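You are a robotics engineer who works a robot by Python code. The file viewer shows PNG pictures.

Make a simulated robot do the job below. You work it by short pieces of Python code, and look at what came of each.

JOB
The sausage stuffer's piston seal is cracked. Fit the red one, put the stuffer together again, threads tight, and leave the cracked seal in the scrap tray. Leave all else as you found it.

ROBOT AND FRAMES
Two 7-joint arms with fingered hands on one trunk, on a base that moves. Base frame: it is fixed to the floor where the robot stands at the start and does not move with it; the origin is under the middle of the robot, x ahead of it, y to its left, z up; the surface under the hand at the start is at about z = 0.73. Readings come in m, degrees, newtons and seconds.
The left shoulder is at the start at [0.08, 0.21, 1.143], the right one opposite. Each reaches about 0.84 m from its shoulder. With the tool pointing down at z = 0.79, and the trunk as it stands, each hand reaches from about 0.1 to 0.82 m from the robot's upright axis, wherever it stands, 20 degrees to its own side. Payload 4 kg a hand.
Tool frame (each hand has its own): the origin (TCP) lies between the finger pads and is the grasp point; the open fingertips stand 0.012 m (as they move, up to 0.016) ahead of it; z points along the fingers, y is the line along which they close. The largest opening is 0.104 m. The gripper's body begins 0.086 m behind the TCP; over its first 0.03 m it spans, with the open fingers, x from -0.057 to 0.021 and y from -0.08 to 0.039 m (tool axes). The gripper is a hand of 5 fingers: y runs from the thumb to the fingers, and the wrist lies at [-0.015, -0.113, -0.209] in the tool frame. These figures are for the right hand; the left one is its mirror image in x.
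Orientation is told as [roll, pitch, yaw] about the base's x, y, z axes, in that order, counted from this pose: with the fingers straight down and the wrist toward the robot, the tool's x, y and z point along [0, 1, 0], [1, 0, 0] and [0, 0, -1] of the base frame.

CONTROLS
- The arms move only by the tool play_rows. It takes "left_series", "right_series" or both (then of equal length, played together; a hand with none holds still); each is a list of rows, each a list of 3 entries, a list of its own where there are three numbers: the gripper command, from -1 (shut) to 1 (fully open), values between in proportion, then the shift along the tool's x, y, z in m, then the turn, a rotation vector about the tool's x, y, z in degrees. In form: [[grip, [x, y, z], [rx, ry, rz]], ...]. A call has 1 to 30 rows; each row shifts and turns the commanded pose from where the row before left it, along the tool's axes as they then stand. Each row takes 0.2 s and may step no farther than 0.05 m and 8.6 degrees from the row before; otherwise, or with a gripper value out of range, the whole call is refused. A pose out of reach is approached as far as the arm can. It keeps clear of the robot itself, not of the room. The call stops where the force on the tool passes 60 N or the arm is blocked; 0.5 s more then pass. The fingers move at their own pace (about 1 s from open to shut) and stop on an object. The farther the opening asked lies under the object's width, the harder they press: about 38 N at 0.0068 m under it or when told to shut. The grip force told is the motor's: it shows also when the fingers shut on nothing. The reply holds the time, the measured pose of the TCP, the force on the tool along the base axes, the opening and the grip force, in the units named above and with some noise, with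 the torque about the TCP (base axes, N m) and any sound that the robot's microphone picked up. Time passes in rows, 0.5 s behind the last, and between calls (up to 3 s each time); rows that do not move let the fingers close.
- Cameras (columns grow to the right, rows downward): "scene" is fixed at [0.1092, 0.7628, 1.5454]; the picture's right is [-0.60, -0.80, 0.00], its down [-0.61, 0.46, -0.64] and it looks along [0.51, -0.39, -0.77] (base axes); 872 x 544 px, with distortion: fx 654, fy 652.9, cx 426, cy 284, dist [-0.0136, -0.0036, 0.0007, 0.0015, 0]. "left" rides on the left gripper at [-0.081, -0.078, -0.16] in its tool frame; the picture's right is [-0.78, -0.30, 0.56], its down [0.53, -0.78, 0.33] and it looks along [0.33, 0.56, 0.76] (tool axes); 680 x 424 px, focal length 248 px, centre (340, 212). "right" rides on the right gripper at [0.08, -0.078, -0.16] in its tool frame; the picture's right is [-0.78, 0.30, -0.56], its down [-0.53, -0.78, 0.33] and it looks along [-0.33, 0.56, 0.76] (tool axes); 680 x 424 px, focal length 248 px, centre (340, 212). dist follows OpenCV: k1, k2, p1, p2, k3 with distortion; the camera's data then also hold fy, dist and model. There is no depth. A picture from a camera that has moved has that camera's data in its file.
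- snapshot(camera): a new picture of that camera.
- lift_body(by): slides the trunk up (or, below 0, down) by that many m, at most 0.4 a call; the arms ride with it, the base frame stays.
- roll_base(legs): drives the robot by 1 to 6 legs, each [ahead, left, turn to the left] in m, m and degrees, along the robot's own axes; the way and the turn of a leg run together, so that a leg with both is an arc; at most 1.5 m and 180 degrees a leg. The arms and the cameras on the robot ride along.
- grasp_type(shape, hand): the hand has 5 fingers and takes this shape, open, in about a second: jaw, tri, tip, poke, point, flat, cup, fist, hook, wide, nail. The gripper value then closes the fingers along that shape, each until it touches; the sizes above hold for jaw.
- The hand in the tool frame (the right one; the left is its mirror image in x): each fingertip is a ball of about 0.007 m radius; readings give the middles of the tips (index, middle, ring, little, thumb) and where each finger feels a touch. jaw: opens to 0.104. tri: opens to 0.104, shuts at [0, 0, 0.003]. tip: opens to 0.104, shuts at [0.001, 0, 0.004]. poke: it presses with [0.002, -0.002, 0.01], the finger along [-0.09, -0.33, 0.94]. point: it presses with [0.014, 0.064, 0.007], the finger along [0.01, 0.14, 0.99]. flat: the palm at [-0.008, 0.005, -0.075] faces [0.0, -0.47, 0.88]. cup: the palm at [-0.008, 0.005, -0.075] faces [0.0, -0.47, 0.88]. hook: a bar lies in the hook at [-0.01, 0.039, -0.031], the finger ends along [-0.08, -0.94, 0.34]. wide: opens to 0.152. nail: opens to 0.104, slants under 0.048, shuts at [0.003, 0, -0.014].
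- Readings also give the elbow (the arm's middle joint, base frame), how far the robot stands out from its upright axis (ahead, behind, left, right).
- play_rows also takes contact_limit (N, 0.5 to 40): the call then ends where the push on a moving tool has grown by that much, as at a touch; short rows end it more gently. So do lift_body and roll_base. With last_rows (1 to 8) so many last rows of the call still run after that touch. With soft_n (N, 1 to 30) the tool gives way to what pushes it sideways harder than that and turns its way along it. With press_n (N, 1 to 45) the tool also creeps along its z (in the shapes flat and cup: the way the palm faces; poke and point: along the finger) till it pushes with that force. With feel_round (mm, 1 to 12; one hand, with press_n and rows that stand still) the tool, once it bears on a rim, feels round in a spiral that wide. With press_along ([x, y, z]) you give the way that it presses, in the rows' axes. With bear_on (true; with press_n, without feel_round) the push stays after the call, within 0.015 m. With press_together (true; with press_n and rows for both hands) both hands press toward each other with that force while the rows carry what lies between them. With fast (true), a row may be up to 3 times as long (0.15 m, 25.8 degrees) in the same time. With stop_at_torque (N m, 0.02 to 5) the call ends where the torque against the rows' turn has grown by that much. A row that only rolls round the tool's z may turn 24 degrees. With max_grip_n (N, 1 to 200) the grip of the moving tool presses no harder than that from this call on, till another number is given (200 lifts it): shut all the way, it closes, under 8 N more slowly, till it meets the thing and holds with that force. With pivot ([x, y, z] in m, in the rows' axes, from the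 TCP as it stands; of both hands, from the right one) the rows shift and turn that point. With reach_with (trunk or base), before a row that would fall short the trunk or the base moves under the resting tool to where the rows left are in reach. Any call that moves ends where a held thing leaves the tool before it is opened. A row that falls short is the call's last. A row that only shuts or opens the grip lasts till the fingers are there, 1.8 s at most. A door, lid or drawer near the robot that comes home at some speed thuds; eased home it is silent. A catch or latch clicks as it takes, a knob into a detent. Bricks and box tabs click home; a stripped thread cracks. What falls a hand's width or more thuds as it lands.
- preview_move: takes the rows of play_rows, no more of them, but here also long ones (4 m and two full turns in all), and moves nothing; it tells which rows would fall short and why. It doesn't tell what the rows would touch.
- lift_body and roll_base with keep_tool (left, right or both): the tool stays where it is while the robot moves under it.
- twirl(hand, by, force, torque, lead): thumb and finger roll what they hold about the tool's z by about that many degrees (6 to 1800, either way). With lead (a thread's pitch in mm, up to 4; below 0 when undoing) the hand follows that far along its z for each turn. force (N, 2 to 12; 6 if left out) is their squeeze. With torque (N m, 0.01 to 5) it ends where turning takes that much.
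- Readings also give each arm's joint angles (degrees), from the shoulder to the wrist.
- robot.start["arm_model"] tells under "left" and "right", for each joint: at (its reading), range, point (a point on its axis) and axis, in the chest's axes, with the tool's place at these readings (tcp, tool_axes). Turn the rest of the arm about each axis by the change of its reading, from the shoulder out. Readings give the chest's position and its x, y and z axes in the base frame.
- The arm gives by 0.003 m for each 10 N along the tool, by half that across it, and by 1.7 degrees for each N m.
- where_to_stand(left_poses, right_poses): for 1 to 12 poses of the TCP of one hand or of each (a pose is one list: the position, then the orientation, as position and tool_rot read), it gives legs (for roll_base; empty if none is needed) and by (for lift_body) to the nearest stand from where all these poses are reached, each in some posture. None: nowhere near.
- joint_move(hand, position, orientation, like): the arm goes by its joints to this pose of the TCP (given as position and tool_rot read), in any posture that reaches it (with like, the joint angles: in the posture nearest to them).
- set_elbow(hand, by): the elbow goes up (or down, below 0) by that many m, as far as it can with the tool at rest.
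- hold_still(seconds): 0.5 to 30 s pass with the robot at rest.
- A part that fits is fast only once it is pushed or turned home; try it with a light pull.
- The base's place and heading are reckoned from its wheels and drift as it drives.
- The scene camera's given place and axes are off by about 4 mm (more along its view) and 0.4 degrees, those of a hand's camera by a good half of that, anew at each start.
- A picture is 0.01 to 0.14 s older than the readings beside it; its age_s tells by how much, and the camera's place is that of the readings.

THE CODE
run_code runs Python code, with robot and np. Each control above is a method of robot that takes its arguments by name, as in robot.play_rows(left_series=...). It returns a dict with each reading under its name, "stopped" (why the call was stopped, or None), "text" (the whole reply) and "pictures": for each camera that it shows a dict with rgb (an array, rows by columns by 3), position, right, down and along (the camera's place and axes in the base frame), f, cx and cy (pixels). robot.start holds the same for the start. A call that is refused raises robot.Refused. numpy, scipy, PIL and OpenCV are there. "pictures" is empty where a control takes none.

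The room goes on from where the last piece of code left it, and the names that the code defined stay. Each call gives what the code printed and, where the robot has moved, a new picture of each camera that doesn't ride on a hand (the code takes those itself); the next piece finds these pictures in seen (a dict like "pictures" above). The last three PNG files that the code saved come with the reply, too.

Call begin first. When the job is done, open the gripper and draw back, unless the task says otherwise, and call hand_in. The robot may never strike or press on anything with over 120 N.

Request:
begin()

```text
The code runs in /workdir/runs/start0.
time_s: 0.0
left_position: [0.3071, 0.3726, 1.047]
left_tool_rot: [-0.1, 0.1, 0.0]
left_wrist_force: [-0.4, -0.7, -0.3]
left_moment: [0.0, 0.01, -0.02]
left_finger_gap: 0.1036
left_gripper_force: 0.0
left_shape: jaw
left_fingertips: [[-0.0057, 0.0574, 0.0033], [0.0106, 0.0582, 0.004], [0.0279, 0.0605, 0.0002], [0.0428, 0.0576, -0.019], [-0.0003, -0.0586, 0.0015]]
left_joint angles: [-85.8, -66.5, 144.4, 126.0, 85.6, -112.0, 15.1]
left_elbow: [0.0482, 0.4778, 1.0059]
right_position: [0.5976, 0.0347, 1.018]
right_tool_rot: [-0.1, 0.1, 0.1]
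right_wrist_force: [-0.4, -0.3, -0.1]
right_moment: [0.0, -0.01, -0.02]
right_finger_gap: 0.1039
right_gripper_force: 0.0
right_shape: jaw
right_fingertips: [[0.0062, 0.058, 0.0026], [-0.0106, 0.0586, 0.0044], [-0.0281, 0.059, -0.0002], [-0.0444, 0.0576, -0.0189], [-0.0001, -0.0595, 0.0028]]
right_joint angles: [-29.8, 65.7, 0.4, 69.8, -18.0, -101.6, 20.5]
right_elbow: [0.3111, -0.0764, 1.0029]
trunk travel left (down, up): [-0.518, 0.322]
robot x, y, heading: [-0.001, -0.001, 0.1]
stands out: [0.673, 0.27, 0.543, 0.296]
chest position: [0.0019, 0.0013, 1.1426]
chest axes: [[1.0, 0.0, -0.0021], [0.0, 1.0, -0.0016], [0.0021, 0.0016, 1.0]]
at 0 s; pictures: scene
```

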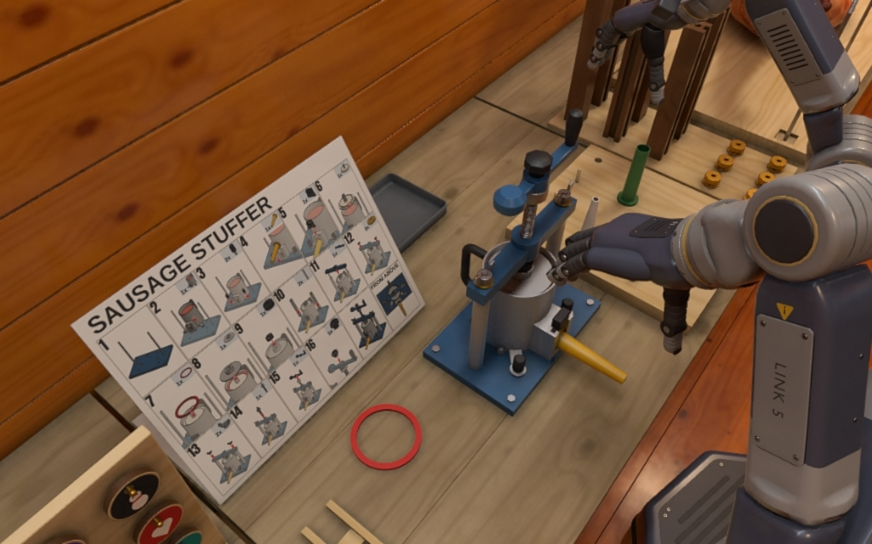

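```python
from PIL import Image
import numpy as np, cv2
print(robot.start.keys())
def save(p,name,scale=1,crop=None):
    im=Image.fromarray(p['rgb'])
    if crop: im=im.crop(crop)
    if scale!=1: im=im.resize((int(im.width*scale),int(im.height*scale)),Image.LANCZOS)
    im.save(name)
def snap(c):
    r=robot.snapshot(camera=c)
    return r['pictures'][c]
S=snap('scene'); L=snap('left'); R=snap('right')
print({k:v for k,v in S.items() if k!='rgb'})
print({k:v for k,v in L.items() if k!='rgb'})
save(S,'a.png',3.5,(60,120,440,520))
save(L,'b.png',2); save(R,'c.png',2)
print(robot.start['arm_model'])
```

```text
dict_keys(['stopped', 'text', 'time_s', 'left_position', 'left_tool_rot', 'left_wrist_force', 'left_moment', 'left_finger_gap', 'left_gripper_force', 'left_shape', 'left_fingertips', 'left_joint angles', 'left_elbow', 'right_position', 'right_tool_rot', 'right_wrist_force', 'right_moment', 'right_finger_gap', 'right_gripper_force', 'right_shape', 'right_fingertips', 'right_joint angles', 'right_elbow', 'trunk travel left (down, up)', 'robot x, y, heading', 'stands out', 'chest position', 'chest axes', 'pictures', 'arm_model'])
{'position': array([0.1092, 0.7628, 1.5454]), 'right': array([-0.5995, -0.8003,  0.    ]), 'down': array([-0.6135,  0.4596, -0.6422]), 'along': array([ 0.514 , -0.385 , -0.7665]), 'f': 654.0, 'cx': 426.0, 'cy': 284.0, 'fy': 652.9, 'dist': array([-0.0136, -0.0036,  0.0007,  0.0015,  0.    ]), 'model': 'radial', 'age_s': 0.116}
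{'position': array([0.2291, 0.2926, 1.2076]), 'right': array([-0.2985, -0.7774, -0.5535]), 'down': array([-0.7773,  0.5345, -0.3317]), 'along': array([ 0.5538,  0.3314, -0.7639]), 'f': 248.4, 'cx': 340.0, 'cy': 212.0, 'age_s': 0.098}
{'left': {'at': [-85.81, -66.52, 144.44, 125.96, 85.55, -111.95, 15.08], 'range': [[-107.0, 107.0], [-66.0, 124.0], [-147.0, 147.0], [2.0, 147.0], [-164.0, 164.0], [-115.0, 115.0], [-172.0, 172.0]], 'point': [[0.0774, 0.208, 0.0706], [0.0776, 0.2081, 0.0006], [0.0716, 0.2905, -0.0351], [0.0466, 0.4754, -0.1335], [0.088, 0.4331, -0.0553], [0.1875, 0.3836, 0.1157], [0.2298, 0.3837, 0.0599]], 'axis': [[-0.0021, -0.0016, 1.0], [-0.9973, -0.0731, -0.0022], [0.0662, -0.9154, 0.3971], [0.8294, -0.1708, -0.5319], [-0.4879, 0.2425, -0.8385], [-0.2071, -0.9654, -0.1587], [-0.6041, -0.0014, 0.7969]], 'slides': [False, False, False, False, False, False, False], 'tcp': [0.3016, 0.369, -0.0932], 'tool_axes': [[-0.0003, 1.0, 0.0016], [1.0, 0.0003, 0.0029], [0.0029, 0.0016, -1.0]]}, 'right': {'at': [-29.8, 65.73, 0.36, 69.75, -17.99, -101.57, 20.53], 'range': [[-107.0, 107.0], [-66.0, 124.0], [-147.0, 147.0], [2.0, 147.0], [-164.0, 164.0], [-115.0, 115.0], [-172.0, 172.0]], 'point': [[0.0774, -0.212, 0.0699], [0.0776, -0.2119, -0.0001], [0.1488, -0.171, -0.0369], [0.308, -0.0797, -0.1409], [0.3542, -0.054, -0.0583], [0.4785, 0.0158, 0.0875], [0.5208, 0.0159, 0.0318]], 'axis': [[0.0021, 0.0016, -1.0], [0.497, -0.8678, -0.0004], [0.7919, 0.4538, -0.4086], [0.4948, -0.869, -0.006], [0.6098, 0.3422, 0.7149], [0.2794, -0.9369, 0.2102], [0.6043, 0.0015, -0.7967]], 'slides': [False, False, False, False, False, False, False], 'tcp': [0.5927, 0.0312, -0.1213], 'tool_axes': [[0.0, 1.0, 0.0018], [1.0, 0.0, 0.0031], [0.0031, 0.0018, -1.0]]}}
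at 0 s; pictures: a.png, b.png, c.png
```

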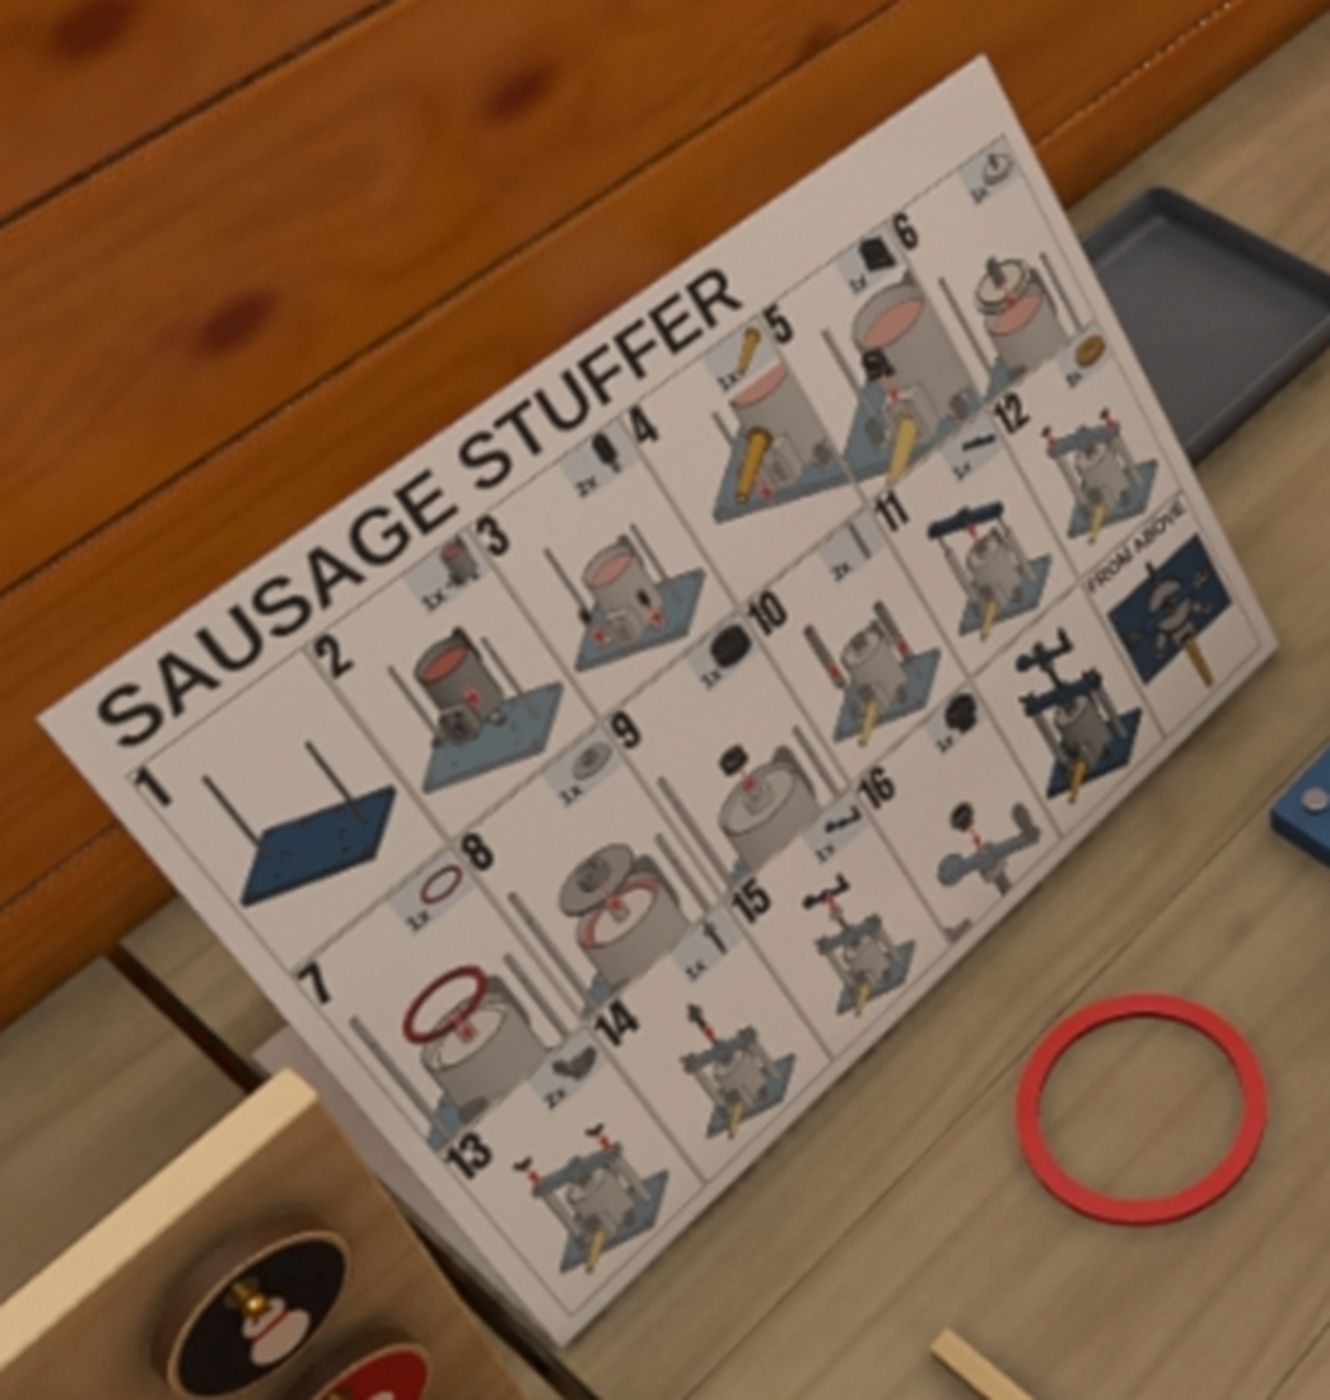

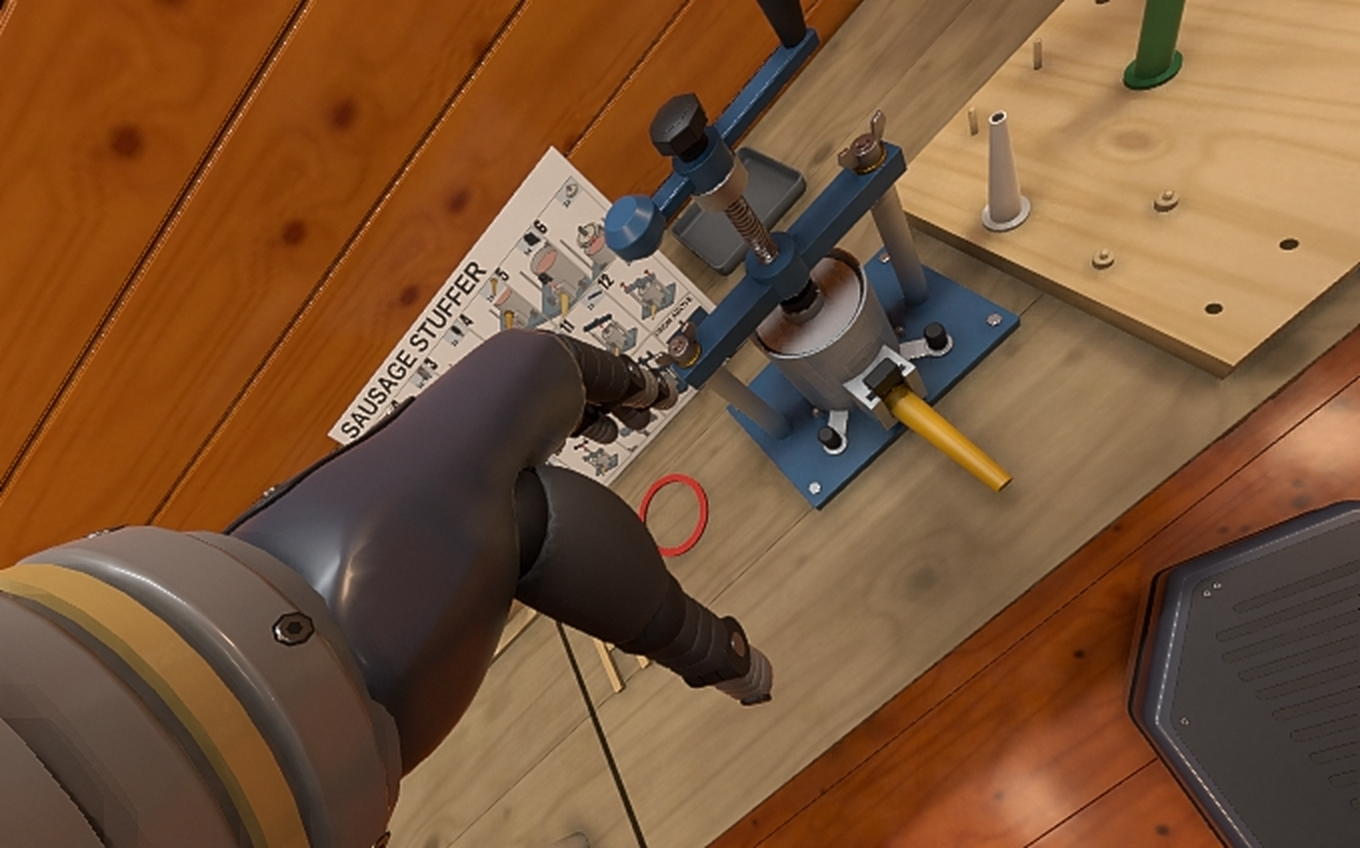

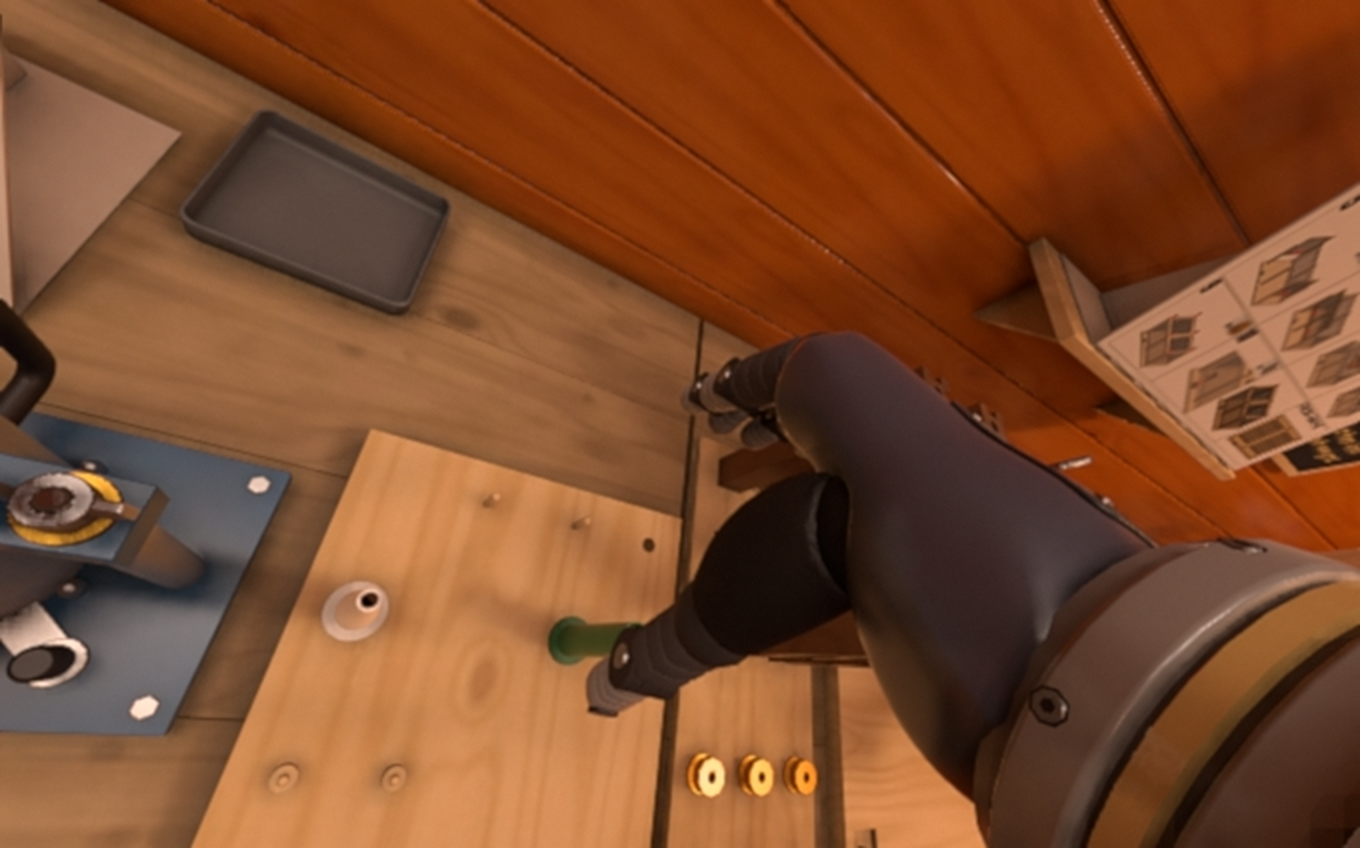

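```python
from scipy.spatial.transform import Rotation as Rot
R0=np.array([[0,1,0],[1,0,0],[0,0,-1]],float).T
def rpy2R(rpy): return Rot.from_euler('xyz',rpy,degrees=True).as_matrix()@R0
def R2rpy(R): return Rot.from_matrix(R@R0.T).as_euler('xyz',degrees=True)
def ray(p,u,v):
    fy=p.get('fy',p['f'])
    if 'dist' in p:
        K=np.array([[p['f'],0,p['cx']],[0,fy,p['cy']],[0,0,1]])
        x,y=cv2.undistortPoints(np.array([[[u,v]]],float),K,np.array(p['dist']))[0,0]
    else:
        x=(u-p['cx'])/p['f']; y=(v-p['cy'])/fy
    d=x*np.array(p['right'])+y*np.array(p['down'])+np.array(p['along'])
    return np.array(p['position']),d/np.linalg.norm(d)
def onz(p,u,v,z):
    o,d=ray(p,u,v); return o+d*(z-o[2])/d[2]
def proj(p,X):
    X=np.atleast_2d(np.array(X,float))-p['position']
    c=np.stack([X@p['right'],X@p['down'],X@p['along']],1)
    x=c[:,0]/c[:,2]; y=c[:,1]/c[:,2]
    if 'dist' in p:
        k1,k2,p1,p2,k3=p['dist']; r2=x*x+y*y; f=1+k1*r2+k2*r2**2+k3*r2**3
        x,y=x*f+2*p1*x*y+p2*(r2+2*x*x), y*f+p1*(r2+2*y*y)+2*p2*x*y
    return np.stack([x*p['f']+p['cx'],y*p.get('fy',p['f'])+p['cy']],1)
def tri(*obs):
    A=np.zeros((3,3));b=np.zeros(3);rs=[]
    for p,u,v in obs:
        o,d=ray(p,u,v);M=np.eye(3)-np.outer(d,d);A+=M;b+=M@o;rs.append((o,M))
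    X=np.linalg.solve(A,b)
    return X,[round(float(np.linalg.norm(M@(X-o))),4) for o,M in rs]
np.set_printoptions(precision=4,suppress=True)
from PIL import ImageDraw
def zoom(p,name,crop,scale,grid=20,pts=None):
    im=Image.fromarray(p['rgb']).crop(crop); im=im.resize((int(im.width*scale),int(im.height*scale)),Image.BICUBIC)
    d=ImageDraw.Draw(im)
    if grid:
        for u in range((crop[0]//grid+1)*grid,crop[2],grid):
            x=(u-crop[0]+0.5)*scale; d.line([(x,0),(x,8)],fill=(255,255,0)); d.text((x+2,8),str(u),fill=(255,255,0))
        for v in range((crop[1]//grid+1)*grid,crop[3],grid):
            y=(v-crop[1]+0.5)*scale; d.line([(0,y),(8,y)],fill=(255,255,0)); d.text((10,y-5),str(v),fill=(255,255,0))
    if pts is not None:
        for u,v in pts:
            x=(u-crop[0]+0.5)*scale;y=(v-crop[1]+0.5)*scale
            d.ellipse([x-1.5,y-1.5,x+1.5,y+1.5],fill=(0,255,0))
    im.save(name)
S0,L0,R0p=S,L,R
zoom(S,'a.png',(400,90,680,430),4)
zoom(L,'b.png',(280,0,540,270),5)
```

```text
at 0 s; pictures: a.png, b.png
```

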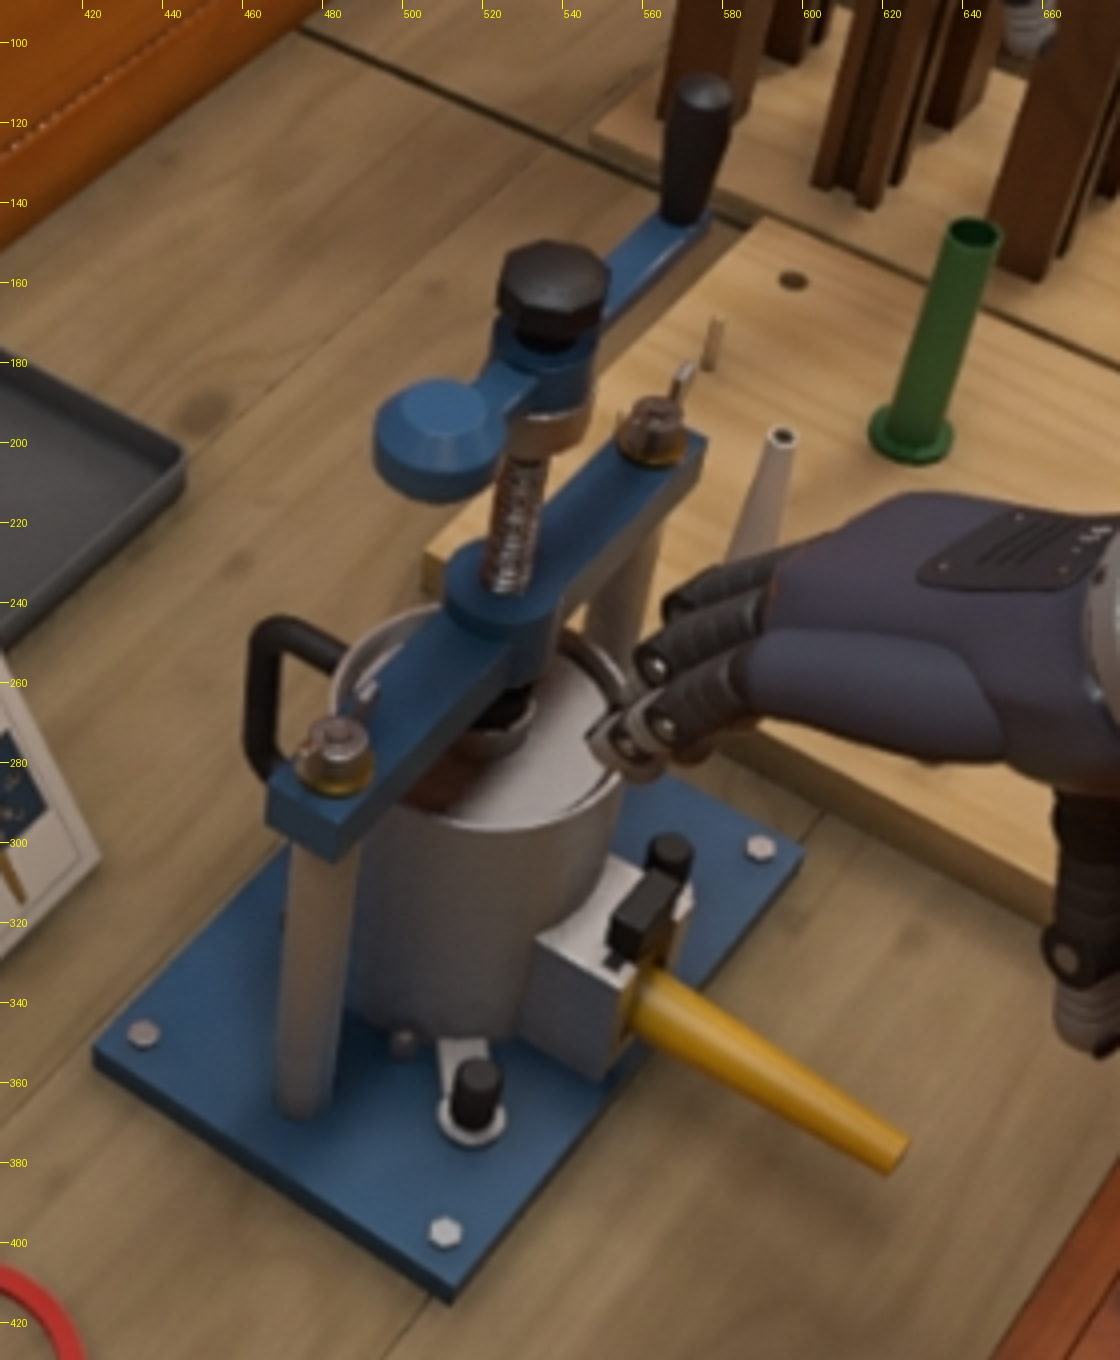

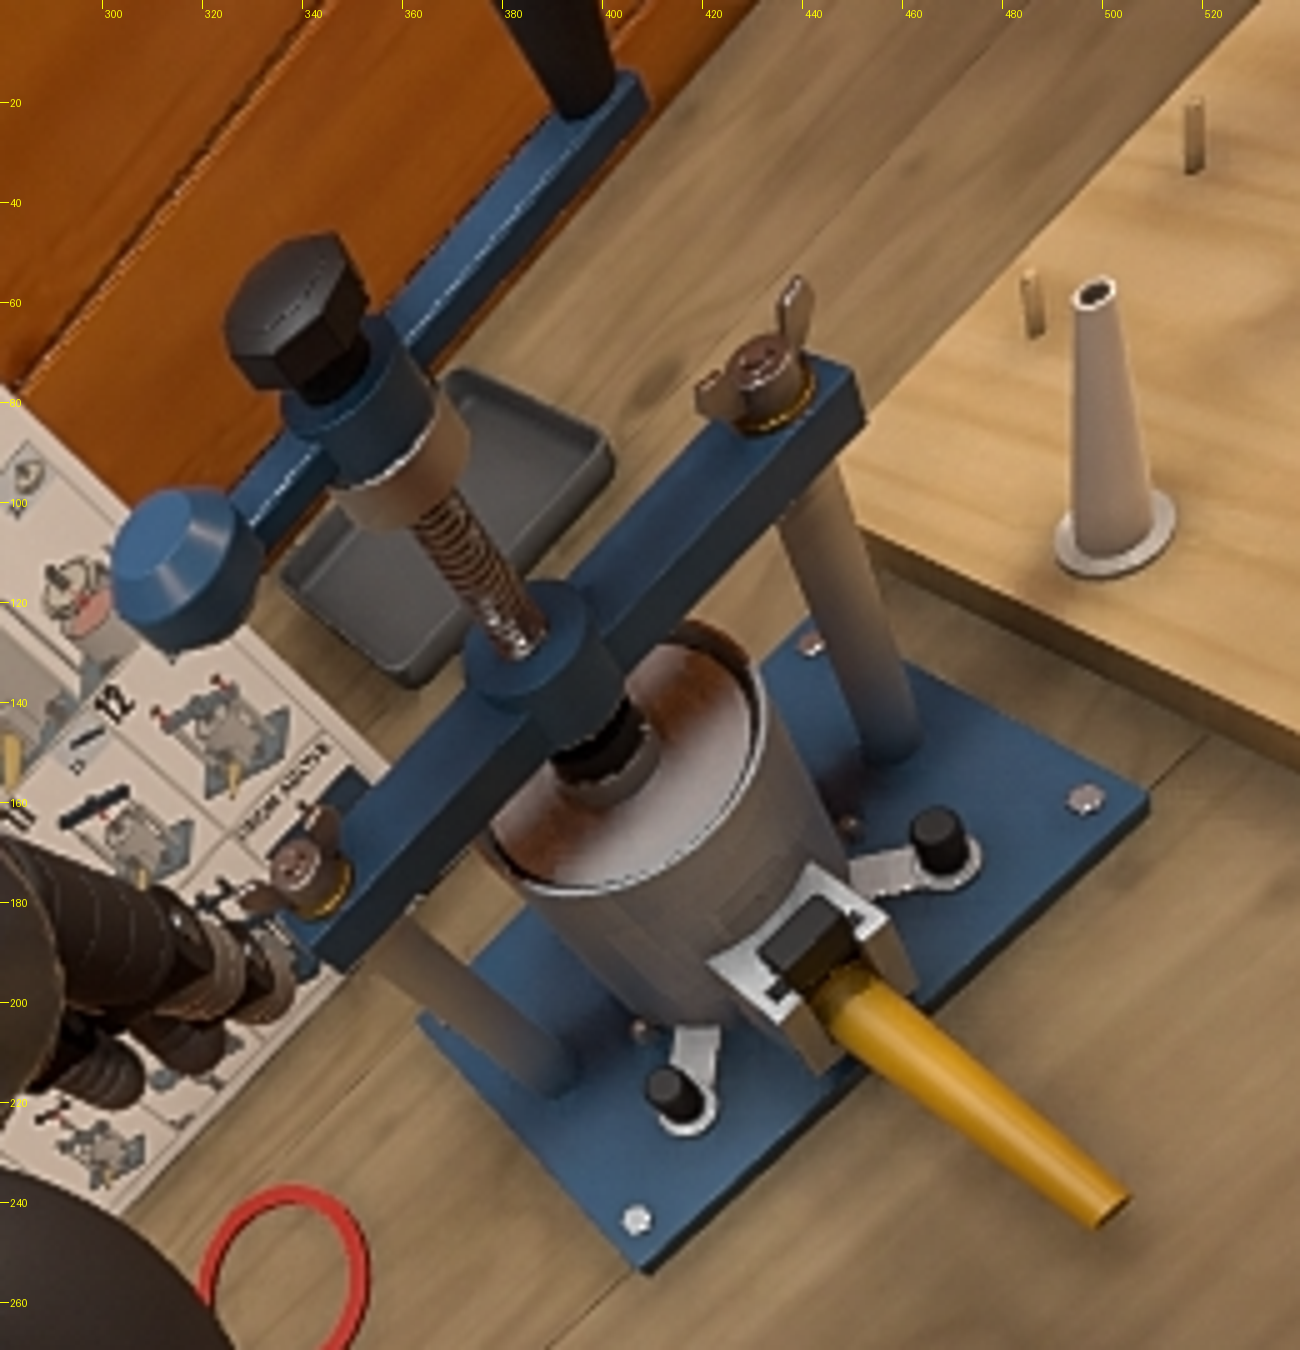

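```python
def sz(X,Y): return (S0,400+X/4-.5,90+Y/4-.5)
def lz(X,Y): return (L0,280+X/5-.5,Y/5-.5)
for n,a,b in [('knob',(553,278),(283,300)),('wnL',(337,735),(295,860)),('wnR',(657,412),(757,358)),('boltFL',(445,1230),(636,1219)),('boltFR',(760,846),(1084,798)),('white',(783,436),(1094,293)),('cw',(442,405),(160,548)),('pinL',(478,1075),(664,1085)),('pinR',(670,848),(935,826)),('noz',(898,1158),(1113,1210)),('peg',(716,320),(1194,98)),('baseFL',(452,1290),(646,1266)),('baseFR',(803,848),(1146,792)),('barFL',(333,825),(313,945)),('barFR',(706,438),(852,368)),('handlebase',(682,210),(582,100))]:
    print(n,*tri(sz(*a),lz(*b)))
print('ring',*tri((S0,386,436.5),(L0,336,257)))
for u,v in [(351,437),(421,437),(386,405),(386,469)]: print(onz(S0,u,v,0.735))
print('tray',[onz(R0p,u/2,v/2,0.745) for u,v in [(265,110),(450,203),(405,312),(180,212)]])
print('board',[onz(S0,u,v,0.73) for u,v in [(220,503),(425,305)]])
print('pboard',[onz(L0,u/2,v/2,0.75) for u,v in [(1230,365),(905,208),(1290,244),(1214,308),(1166,200),(1102,259),(1037,67),(973,133),(1005,215),(1152,70)]])
print('edge',[onz(S0,u,v,0.73) for u,v in [(580,535),(700,345),(480,95),(90,390)]])
```

```text
knob [0.5131 0.2973 1.0554] [0.0009, 0.0009]
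wnL [0.4904 0.3885 0.9356] [0.001, 0.001]
wnR [0.5383 0.2034 0.9345] [0.0011, 0.0011]
boltFL [0.4136 0.3861 0.7376] [0.0005, 0.0005]
boltFR [0.4701 0.1693 0.7346] [0.0004, 0.0004]
white [0.5544 0.1021 0.8555] [0.001, 0.001]
cw [0.4993 0.3511 1.0419] [0.0013, 0.0013]
pinL [0.4439 0.3473 0.7645] [0.0007, 0.0007]
pinR [0.4782 0.2172 0.7614] [0.0005, 0.0005]
noz [0.3322 0.2491 0.7571] [0.0, 0.0]
peg [ 0.6862 -0.0179  0.7664] [0.0028, 0.0028]
baseFL [0.3994 0.394  0.7244] [0.0008, 0.0008]
baseFR [0.4616 0.1525 0.7294] [0.0005, 0.0005]
barFL [0.4752 0.4012 0.9157] [0.001, 0.001]
barFR [0.5304 0.1832 0.9167] [0.0009, 0.0009]
handlebase [0.5315 0.2211 1.0322] [0.0001, 0.0001]
ring [0.4779 0.5565 0.7191] [0.0014, 0.0014]
[0.4971 0.5991 0.735 ]
[0.4404 0.5232 0.735 ]
[0.5091 0.5333 0.735 ]
[0.4311 0.5872 0.735 ]
tray [array([0.8599, 0.3919, 0.745 ]), array([0.8994, 0.2446, 0.745 ]), array([0.7661, 0.2079, 0.745 ]), array([0.7354, 0.3619, 0.745 ])]
board [array([0.5219, 0.7818, 0.73  ]), array([0.6222, 0.3806, 0.73  ])]
pboard [array([0.3371, 0.0898, 0.75  ]), array([0.6269, 0.1595, 0.75  ]), array([0.3912, 0.0102, 0.75  ]), array([0.3771, 0.068 , 0.75  ]), array([0.4715, 0.0273, 0.75  ]), array([0.4565, 0.0864, 0.75  ]), array([ 0.6741, -0.0104,  0.75  ]), array([0.6545, 0.0678, 0.75  ]), array([0.5471, 0.1061, 0.75  ]), array([ 0.5871, -0.0497,  0.75  ])]
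edge [array([0.2191, 0.4438, 0.73  ]), array([0.3118, 0.0943, 0.73  ]), array([ 1.0119, -0.0583,  0.73  ]), array([0.7868, 0.8599, 0.73  ])]
at 0 s; pictures: none, as the robot has not moved
```

```python
print(tri((S0,341,136),(L0,276.5,73.5)),tri((S0,72,324),(L0,165,217)))
ST={'r':robot.start}
GR={'left':1.0,'right':1.0}
def upd(r):
    ST['r']=r; return r
def pose(h):
    r=ST['r']; return np.array(r[h+'_position']),rpy2R(r[h+'_tool_rot'])
def brief(h,r=None):
    r=r or ST['r']
    print(h,'t',r['time_s'],'p',r[h+'_position'],'rot',r[h+'_tool_rot'],'F',r[h+'_wrist_force'],'M',r[h+'_moment'],'gap',r[h+'_finger_gap'],'gf',r[h+'_gripper_force'],'stop',r['stopped'])
def extra(r=None):
    r=r or ST['r']
    for l in r['text'].split('\n'):
        k=l.split(':')[0]
        if not any(k.endswith(s) for s in ['time_s','_position','_tool_rot','_wrist_force','_moment','_finger_gap','_gripper_force','_shape','_fingertips','_joint angles','_elbow','trunk travel left (down, up)','heading','stands out','chest position','chest axes']): print('  >',l)
def mkrows(p0,Ra,p1,Rb,g,step=0.03,astep=7,n=None):
    rv=Rot.from_matrix(Ra.T@Rb).as_rotvec()
    if n is None: n=int(max(1,np.ceil(np.linalg.norm(p1-p0)/step),np.ceil(np.degrees(np.linalg.norm(rv))/astep)))
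    rows=[];Rc=Ra
    for i in range(n):
        rows.append([float(g),(Rc.T@((p1-p0)/n)).tolist(),np.degrees(rv/n).tolist()])
        Rc=Rc@Rot.from_rotvec(rv/n).as_matrix()
    return rows
def play(h,rows,**kw):
    for i in range(0,len(rows),30):
        r=upd(robot.play_rows(**{h+'_series':rows[i:i+30]},**kw))
        GR[h]=rows[min(i+29,len(rows)-1)][0]
        if r['stopped']: break
    return r
def move(h,p=None,R=None,g=None,step=0.03,astep=7,quiet=False,**kw):
    p0,Ra=pose(h)
    p=p0 if p is None else np.array(p,float)
    if R is None: R=Ra
    elif np.shape(R)==(3,): R=rpy2R(R)
    g=GR[h] if g is None else g
    r=play(h,mkrows(p0,Ra,p,R,g,step,astep),**kw)
    if not quiet: brief(h); extra()
    return r
def prev(h,poses):
    p0,Ra=pose(h); rows=[]
    for p,R in poses:
        if np.shape(R)==(3,): R=rpy2R(R)
        rows+=mkrows(p0,Ra,np.array(p,float),R,GR[h],n=1); p0,Ra=np.array(p,float),R
    r=robot.preview_move(**{h+'_series':rows}); print(r['text']); return r
r=upd(robot.lift_body(by=0.15)); print(r['text'])
```

```text
(array([0.7745, 0.4123, 0.9822]), [0.0011, 0.0011]) (array([0.6707, 0.8181, 0.9826]), [0.0005, 0.0005])
time_s: 2.4
left_position: [0.3059, 0.3727, 1.1968]
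left_tool_rot: [-0.2, 0.2, 0.0]
left_wrist_force: [0.1, -0.1, -0.1]
left_moment: [-0.01, -0.01, 0.03]
left_finger_gap: 0.1036
left_gripper_force: 0.1
left_shape: jaw
left_fingertips: [[-0.0057, 0.0574, 0.0033], [0.0106, 0.0582, 0.004], [0.0279, 0.0605, 0.0002], [0.0428, 0.0576, -0.019], [-0.0003, -0.0586, 0.0015]]
left_joint angles: [-85.7, -66.7, 144.5, 125.8, 85.8, -112.0, 15.2]
left_elbow: [0.0456, 0.4795, 1.1593]
right_position: [0.597, 0.0356, 1.167]
right_tool_rot: [-0.2, 0.2, 0.1]
right_wrist_force: [0.2, 0.6, 0.6]
right_moment: [0.02, 0.0, -0.01]
right_finger_gap: 0.1039
right_gripper_force: 0.0
right_shape: jaw
right_fingertips: [[0.0062, 0.058, 0.0026], [-0.0106, 0.0586, 0.0044], [-0.0281, 0.059, -0.0002], [-0.0444, 0.0576, -0.0189], [-0.0001, -0.0595, 0.0028]]
right_joint angles: [-29.8, 65.8, 0.3, 69.8, -17.9, -101.7, 20.5]
right_elbow: [0.3119, -0.0759, 1.1479]
trunk travel left (down, up): [-0.668, 0.172]
robot x, y, heading: [-0.001, -0.001, 0.1]
stands out: [0.673, 0.27, 0.544, 0.296]
chest position: [0.003, 0.003, 1.2919]
chest axes: [[1.0, 0.0, -0.0024], [0.0, 1.0, -0.0018], [0.0024, 0.0018, 1.0]]
at 2 s; pictures: scene
```

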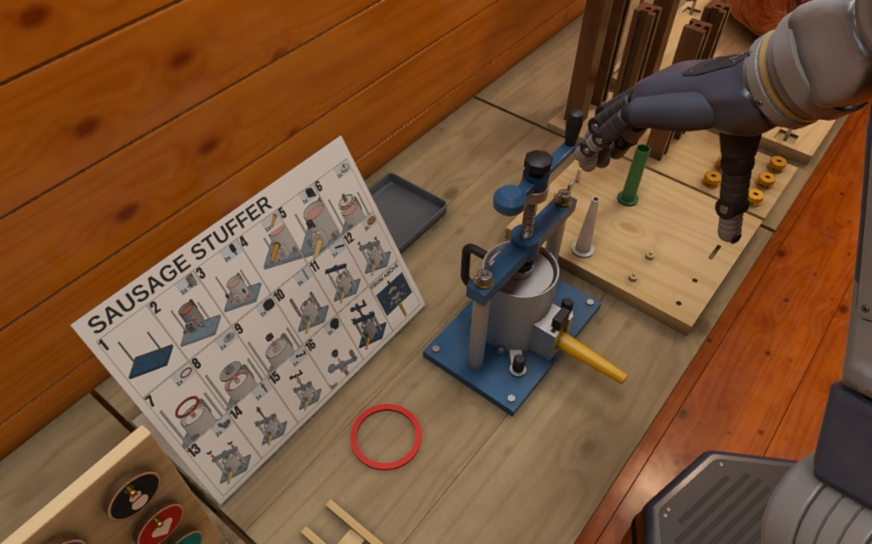

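```python
prev('left',[((0.42,0.50,1.08),(0,-45,-10)),((0.48,0.49,0.90),(0,-48,-15))])
```

```text
every row is in reach
left fingertips at the last pose, as now bent (base frame): [[0.518, 0.473, 0.943], [0.524, 0.489, 0.943], [0.526, 0.506, 0.947], [0.514, 0.525, 0.957], [0.443, 0.499, 0.857]]
at 2 s; pictures: scene
```

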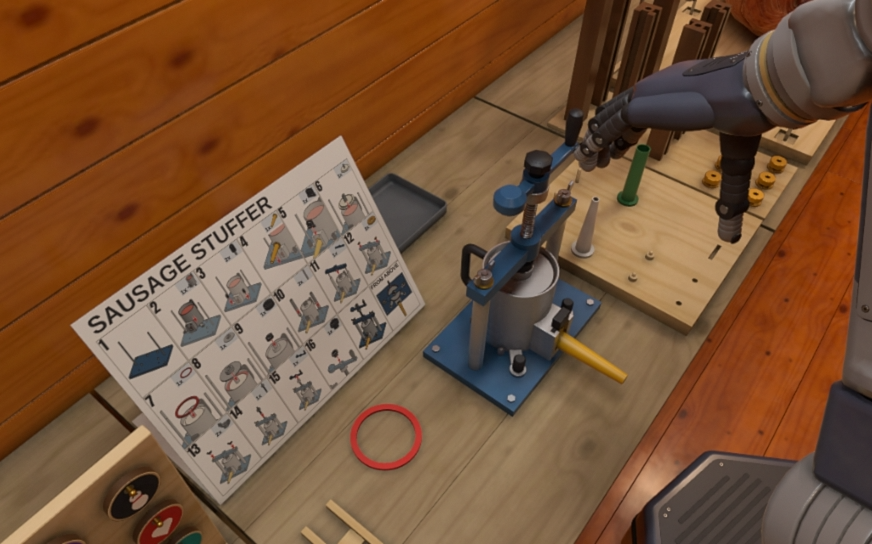

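```python
move('left',(0.42,0.52,1.08),(0,-45,-10))
L1=snap('left')
move('left',(0.48,0.50,0.89),(0,-48,-18))
L2=snap('left')
save(L1,'a.png',2); save(L2,'b.png',2)
print(ST['r']['left_joint angles'],ST['r']['left_elbow'])
```

```text
left t 4.6 p [0.4219, 0.5191, 1.0807] rot [0.3, -45.2, -10.2] F [-0.4, 0.3, 0.3] M [0.0, -0.01, 0.0] gap 0.1036 gf 0.1 stop None
  > left joints allow a turn about the tool's z of: [130.0, -200.0]
left t 7.2 p [0.4774, 0.5002, 0.8904] rot [-0.4, -48.1, -17.7] F [-0.5, -0.3, 0.1] M [-0.03, 0.02, 0.0] gap 0.1036 gf 0.0 stop None
  > left joints allow a turn about the tool's z of: [40.0, -50.0]
[-91.0, -35.0, 122.5, 44.7, 125.2, -67.1, -111.1] [0.0674, 0.3737, 1.0397]
at 7 s; pictures: scene, a.png, b.png
```

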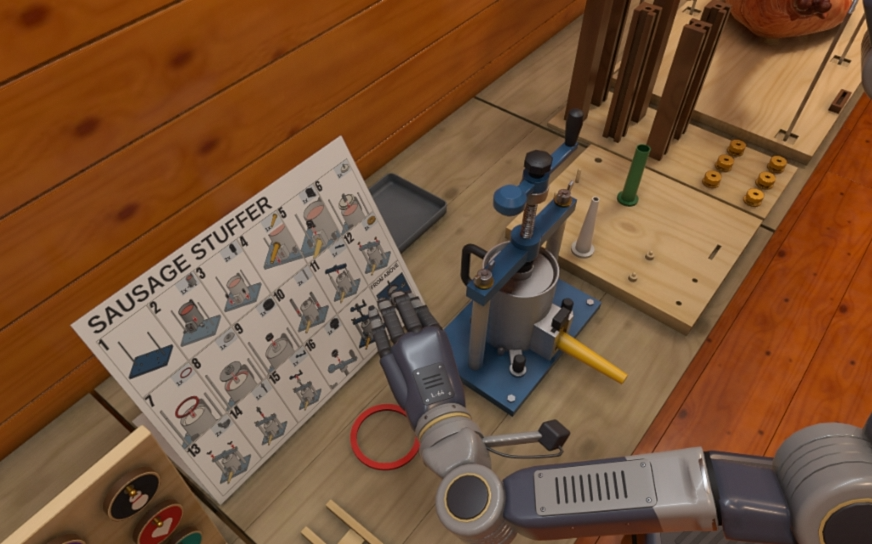

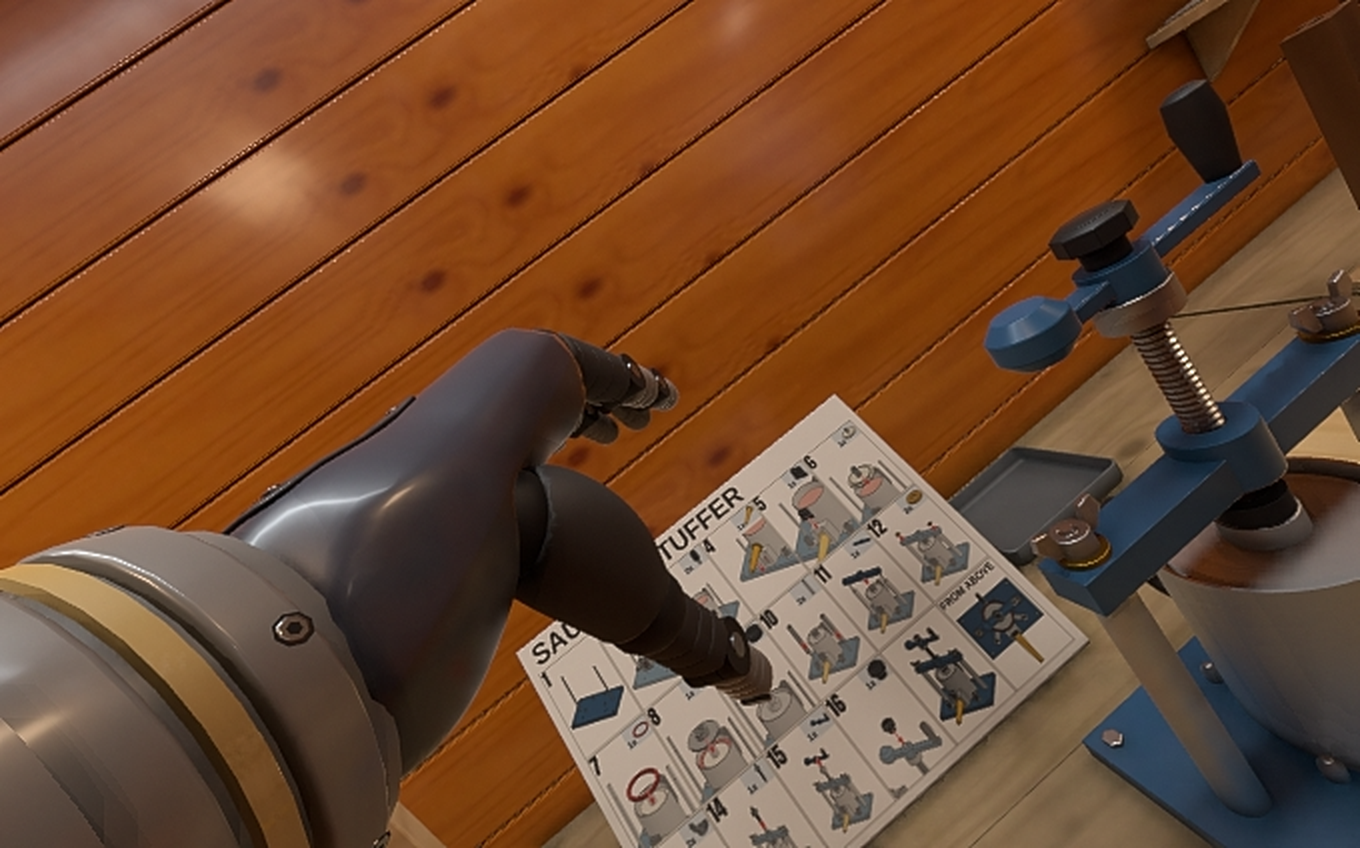

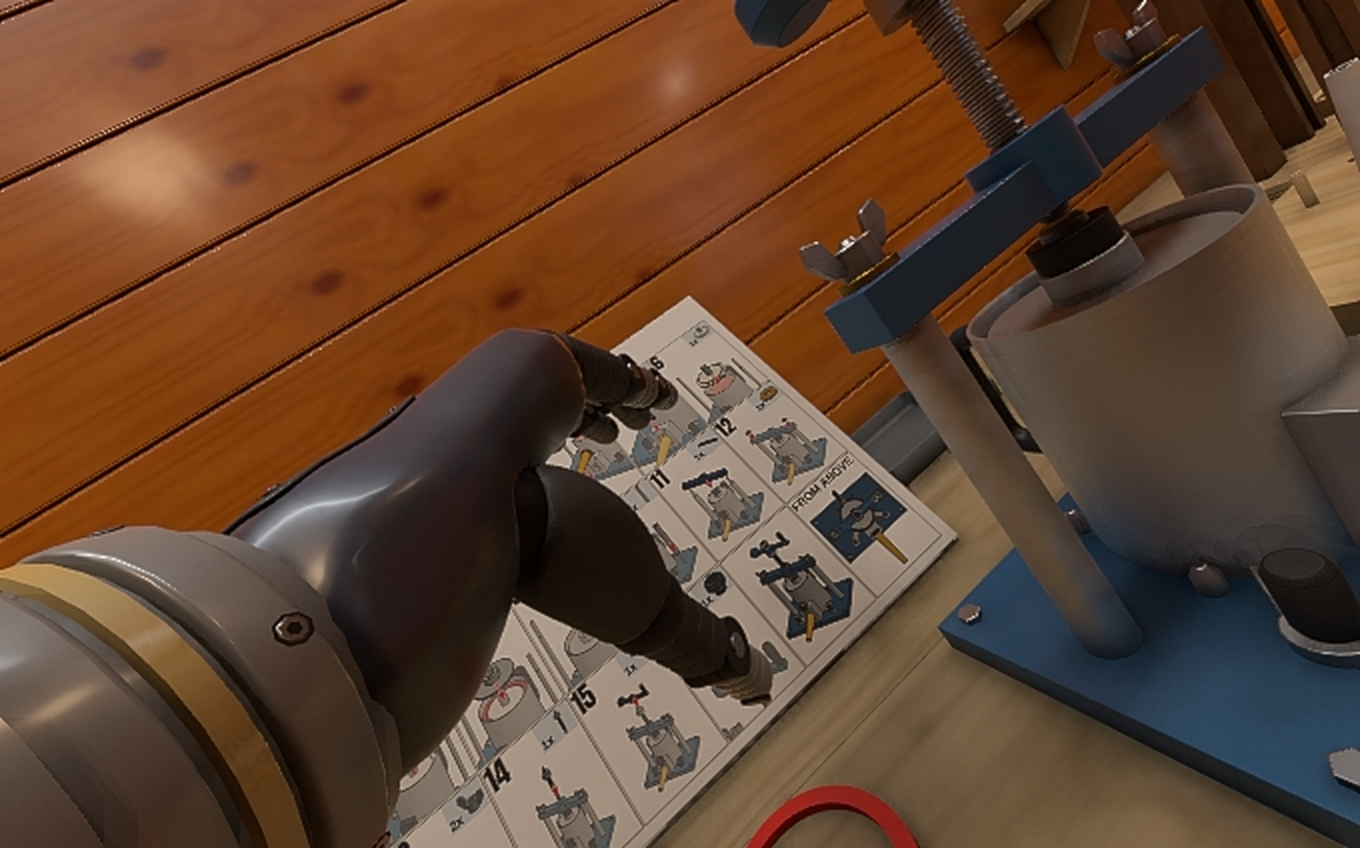

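```python
def virt(p,target,half=0.08,N=900,up=(0,0,1),M=None):
    o=np.array(p['position']);a=np.array(target,float)-o;d=np.linalg.norm(a);a/=d
    r=np.cross(a,up);r/=np.linalg.norm(r);dn=np.cross(a,r)
    M=M or N
    f=N/2/(half/d)
    uu,vv=np.meshgrid(np.arange(N),np.arange(M))
    X=o+a+((uu-N/2)/f)[...,None]*r+((vv-M/2)/f)[...,None]*dn
    uv=proj(p,X.reshape(-1,3)).reshape(M,N,2).astype(np.float32)
    im=cv2.remap(p['rgb'],uv[...,0],uv[...,1],cv2.INTER_CUBIC)
    return dict(rgb=im,position=o,right=r,down=dn,along=a,f=f,cx=N/2,cy=M/2)
def show(p,name,pts=None,gain=1.0,gamma=1.0,lines=None):
    a=(255*np.clip(p['rgb']/255.*gain,0,1)**gamma).astype(np.uint8)
    im=Image.fromarray(a);d=ImageDraw.Draw(im)
    if pts is not None:
        for u,v in proj(p,pts): d.ellipse([u-1.5,v-1.5,u+1.5,v+1.5],fill=(0,255,0))
    for l in (lines or []):
        d.line([tuple(x) for x in proj(p,l)],fill=(0,255,255))
    im.save(name)
def plane(p,o,ex,ey,w,h,res):
    uu,vv=np.meshgrid(np.arange(int(w/res)),np.arange(int(h/res)))
    X=np.array(o)+(uu*res)[...,None]*np.array(ex)+(vv*res)[...,None]*np.array(ey)
    uv=proj(p,X.reshape(-1,3)).reshape(*uu.shape,2).astype(np.float32)
    return cv2.remap(p['rgb'],uv[...,0],uv[...,1],cv2.INTER_CUBIC)
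V2=virt(L2,(0.51,0.31,0.91),0.12,1300,M=1000); show(V2,'a.png',gamma=0.7)
V1=virt(L1,(0.51,0.30,0.98),0.14,1300,M=1200); show(V1,'b.png',gamma=0.7)
TL=np.array([0.6707,0.8181,0.9826]);TR=np.array([0.7745,0.4123,0.9822]);ex=(TR-TL)/np.linalg.norm(TR-TL)
ey=np.array([-0.5*0.969,-0.5*0.248,-0.866])
ims=[plane(snap('scene'),TL,ex,ey,0.42,0.31,0.0003).astype(float) for i in range(1)]+[plane(S0,TL,ex,ey,0.42,0.31,0.0003).astype(float)]
Image.fromarray(ims[1].astype(np.uint8)).save('c.png')
```

```text
at 7 s; pictures: a.png, b.png, c.png
```

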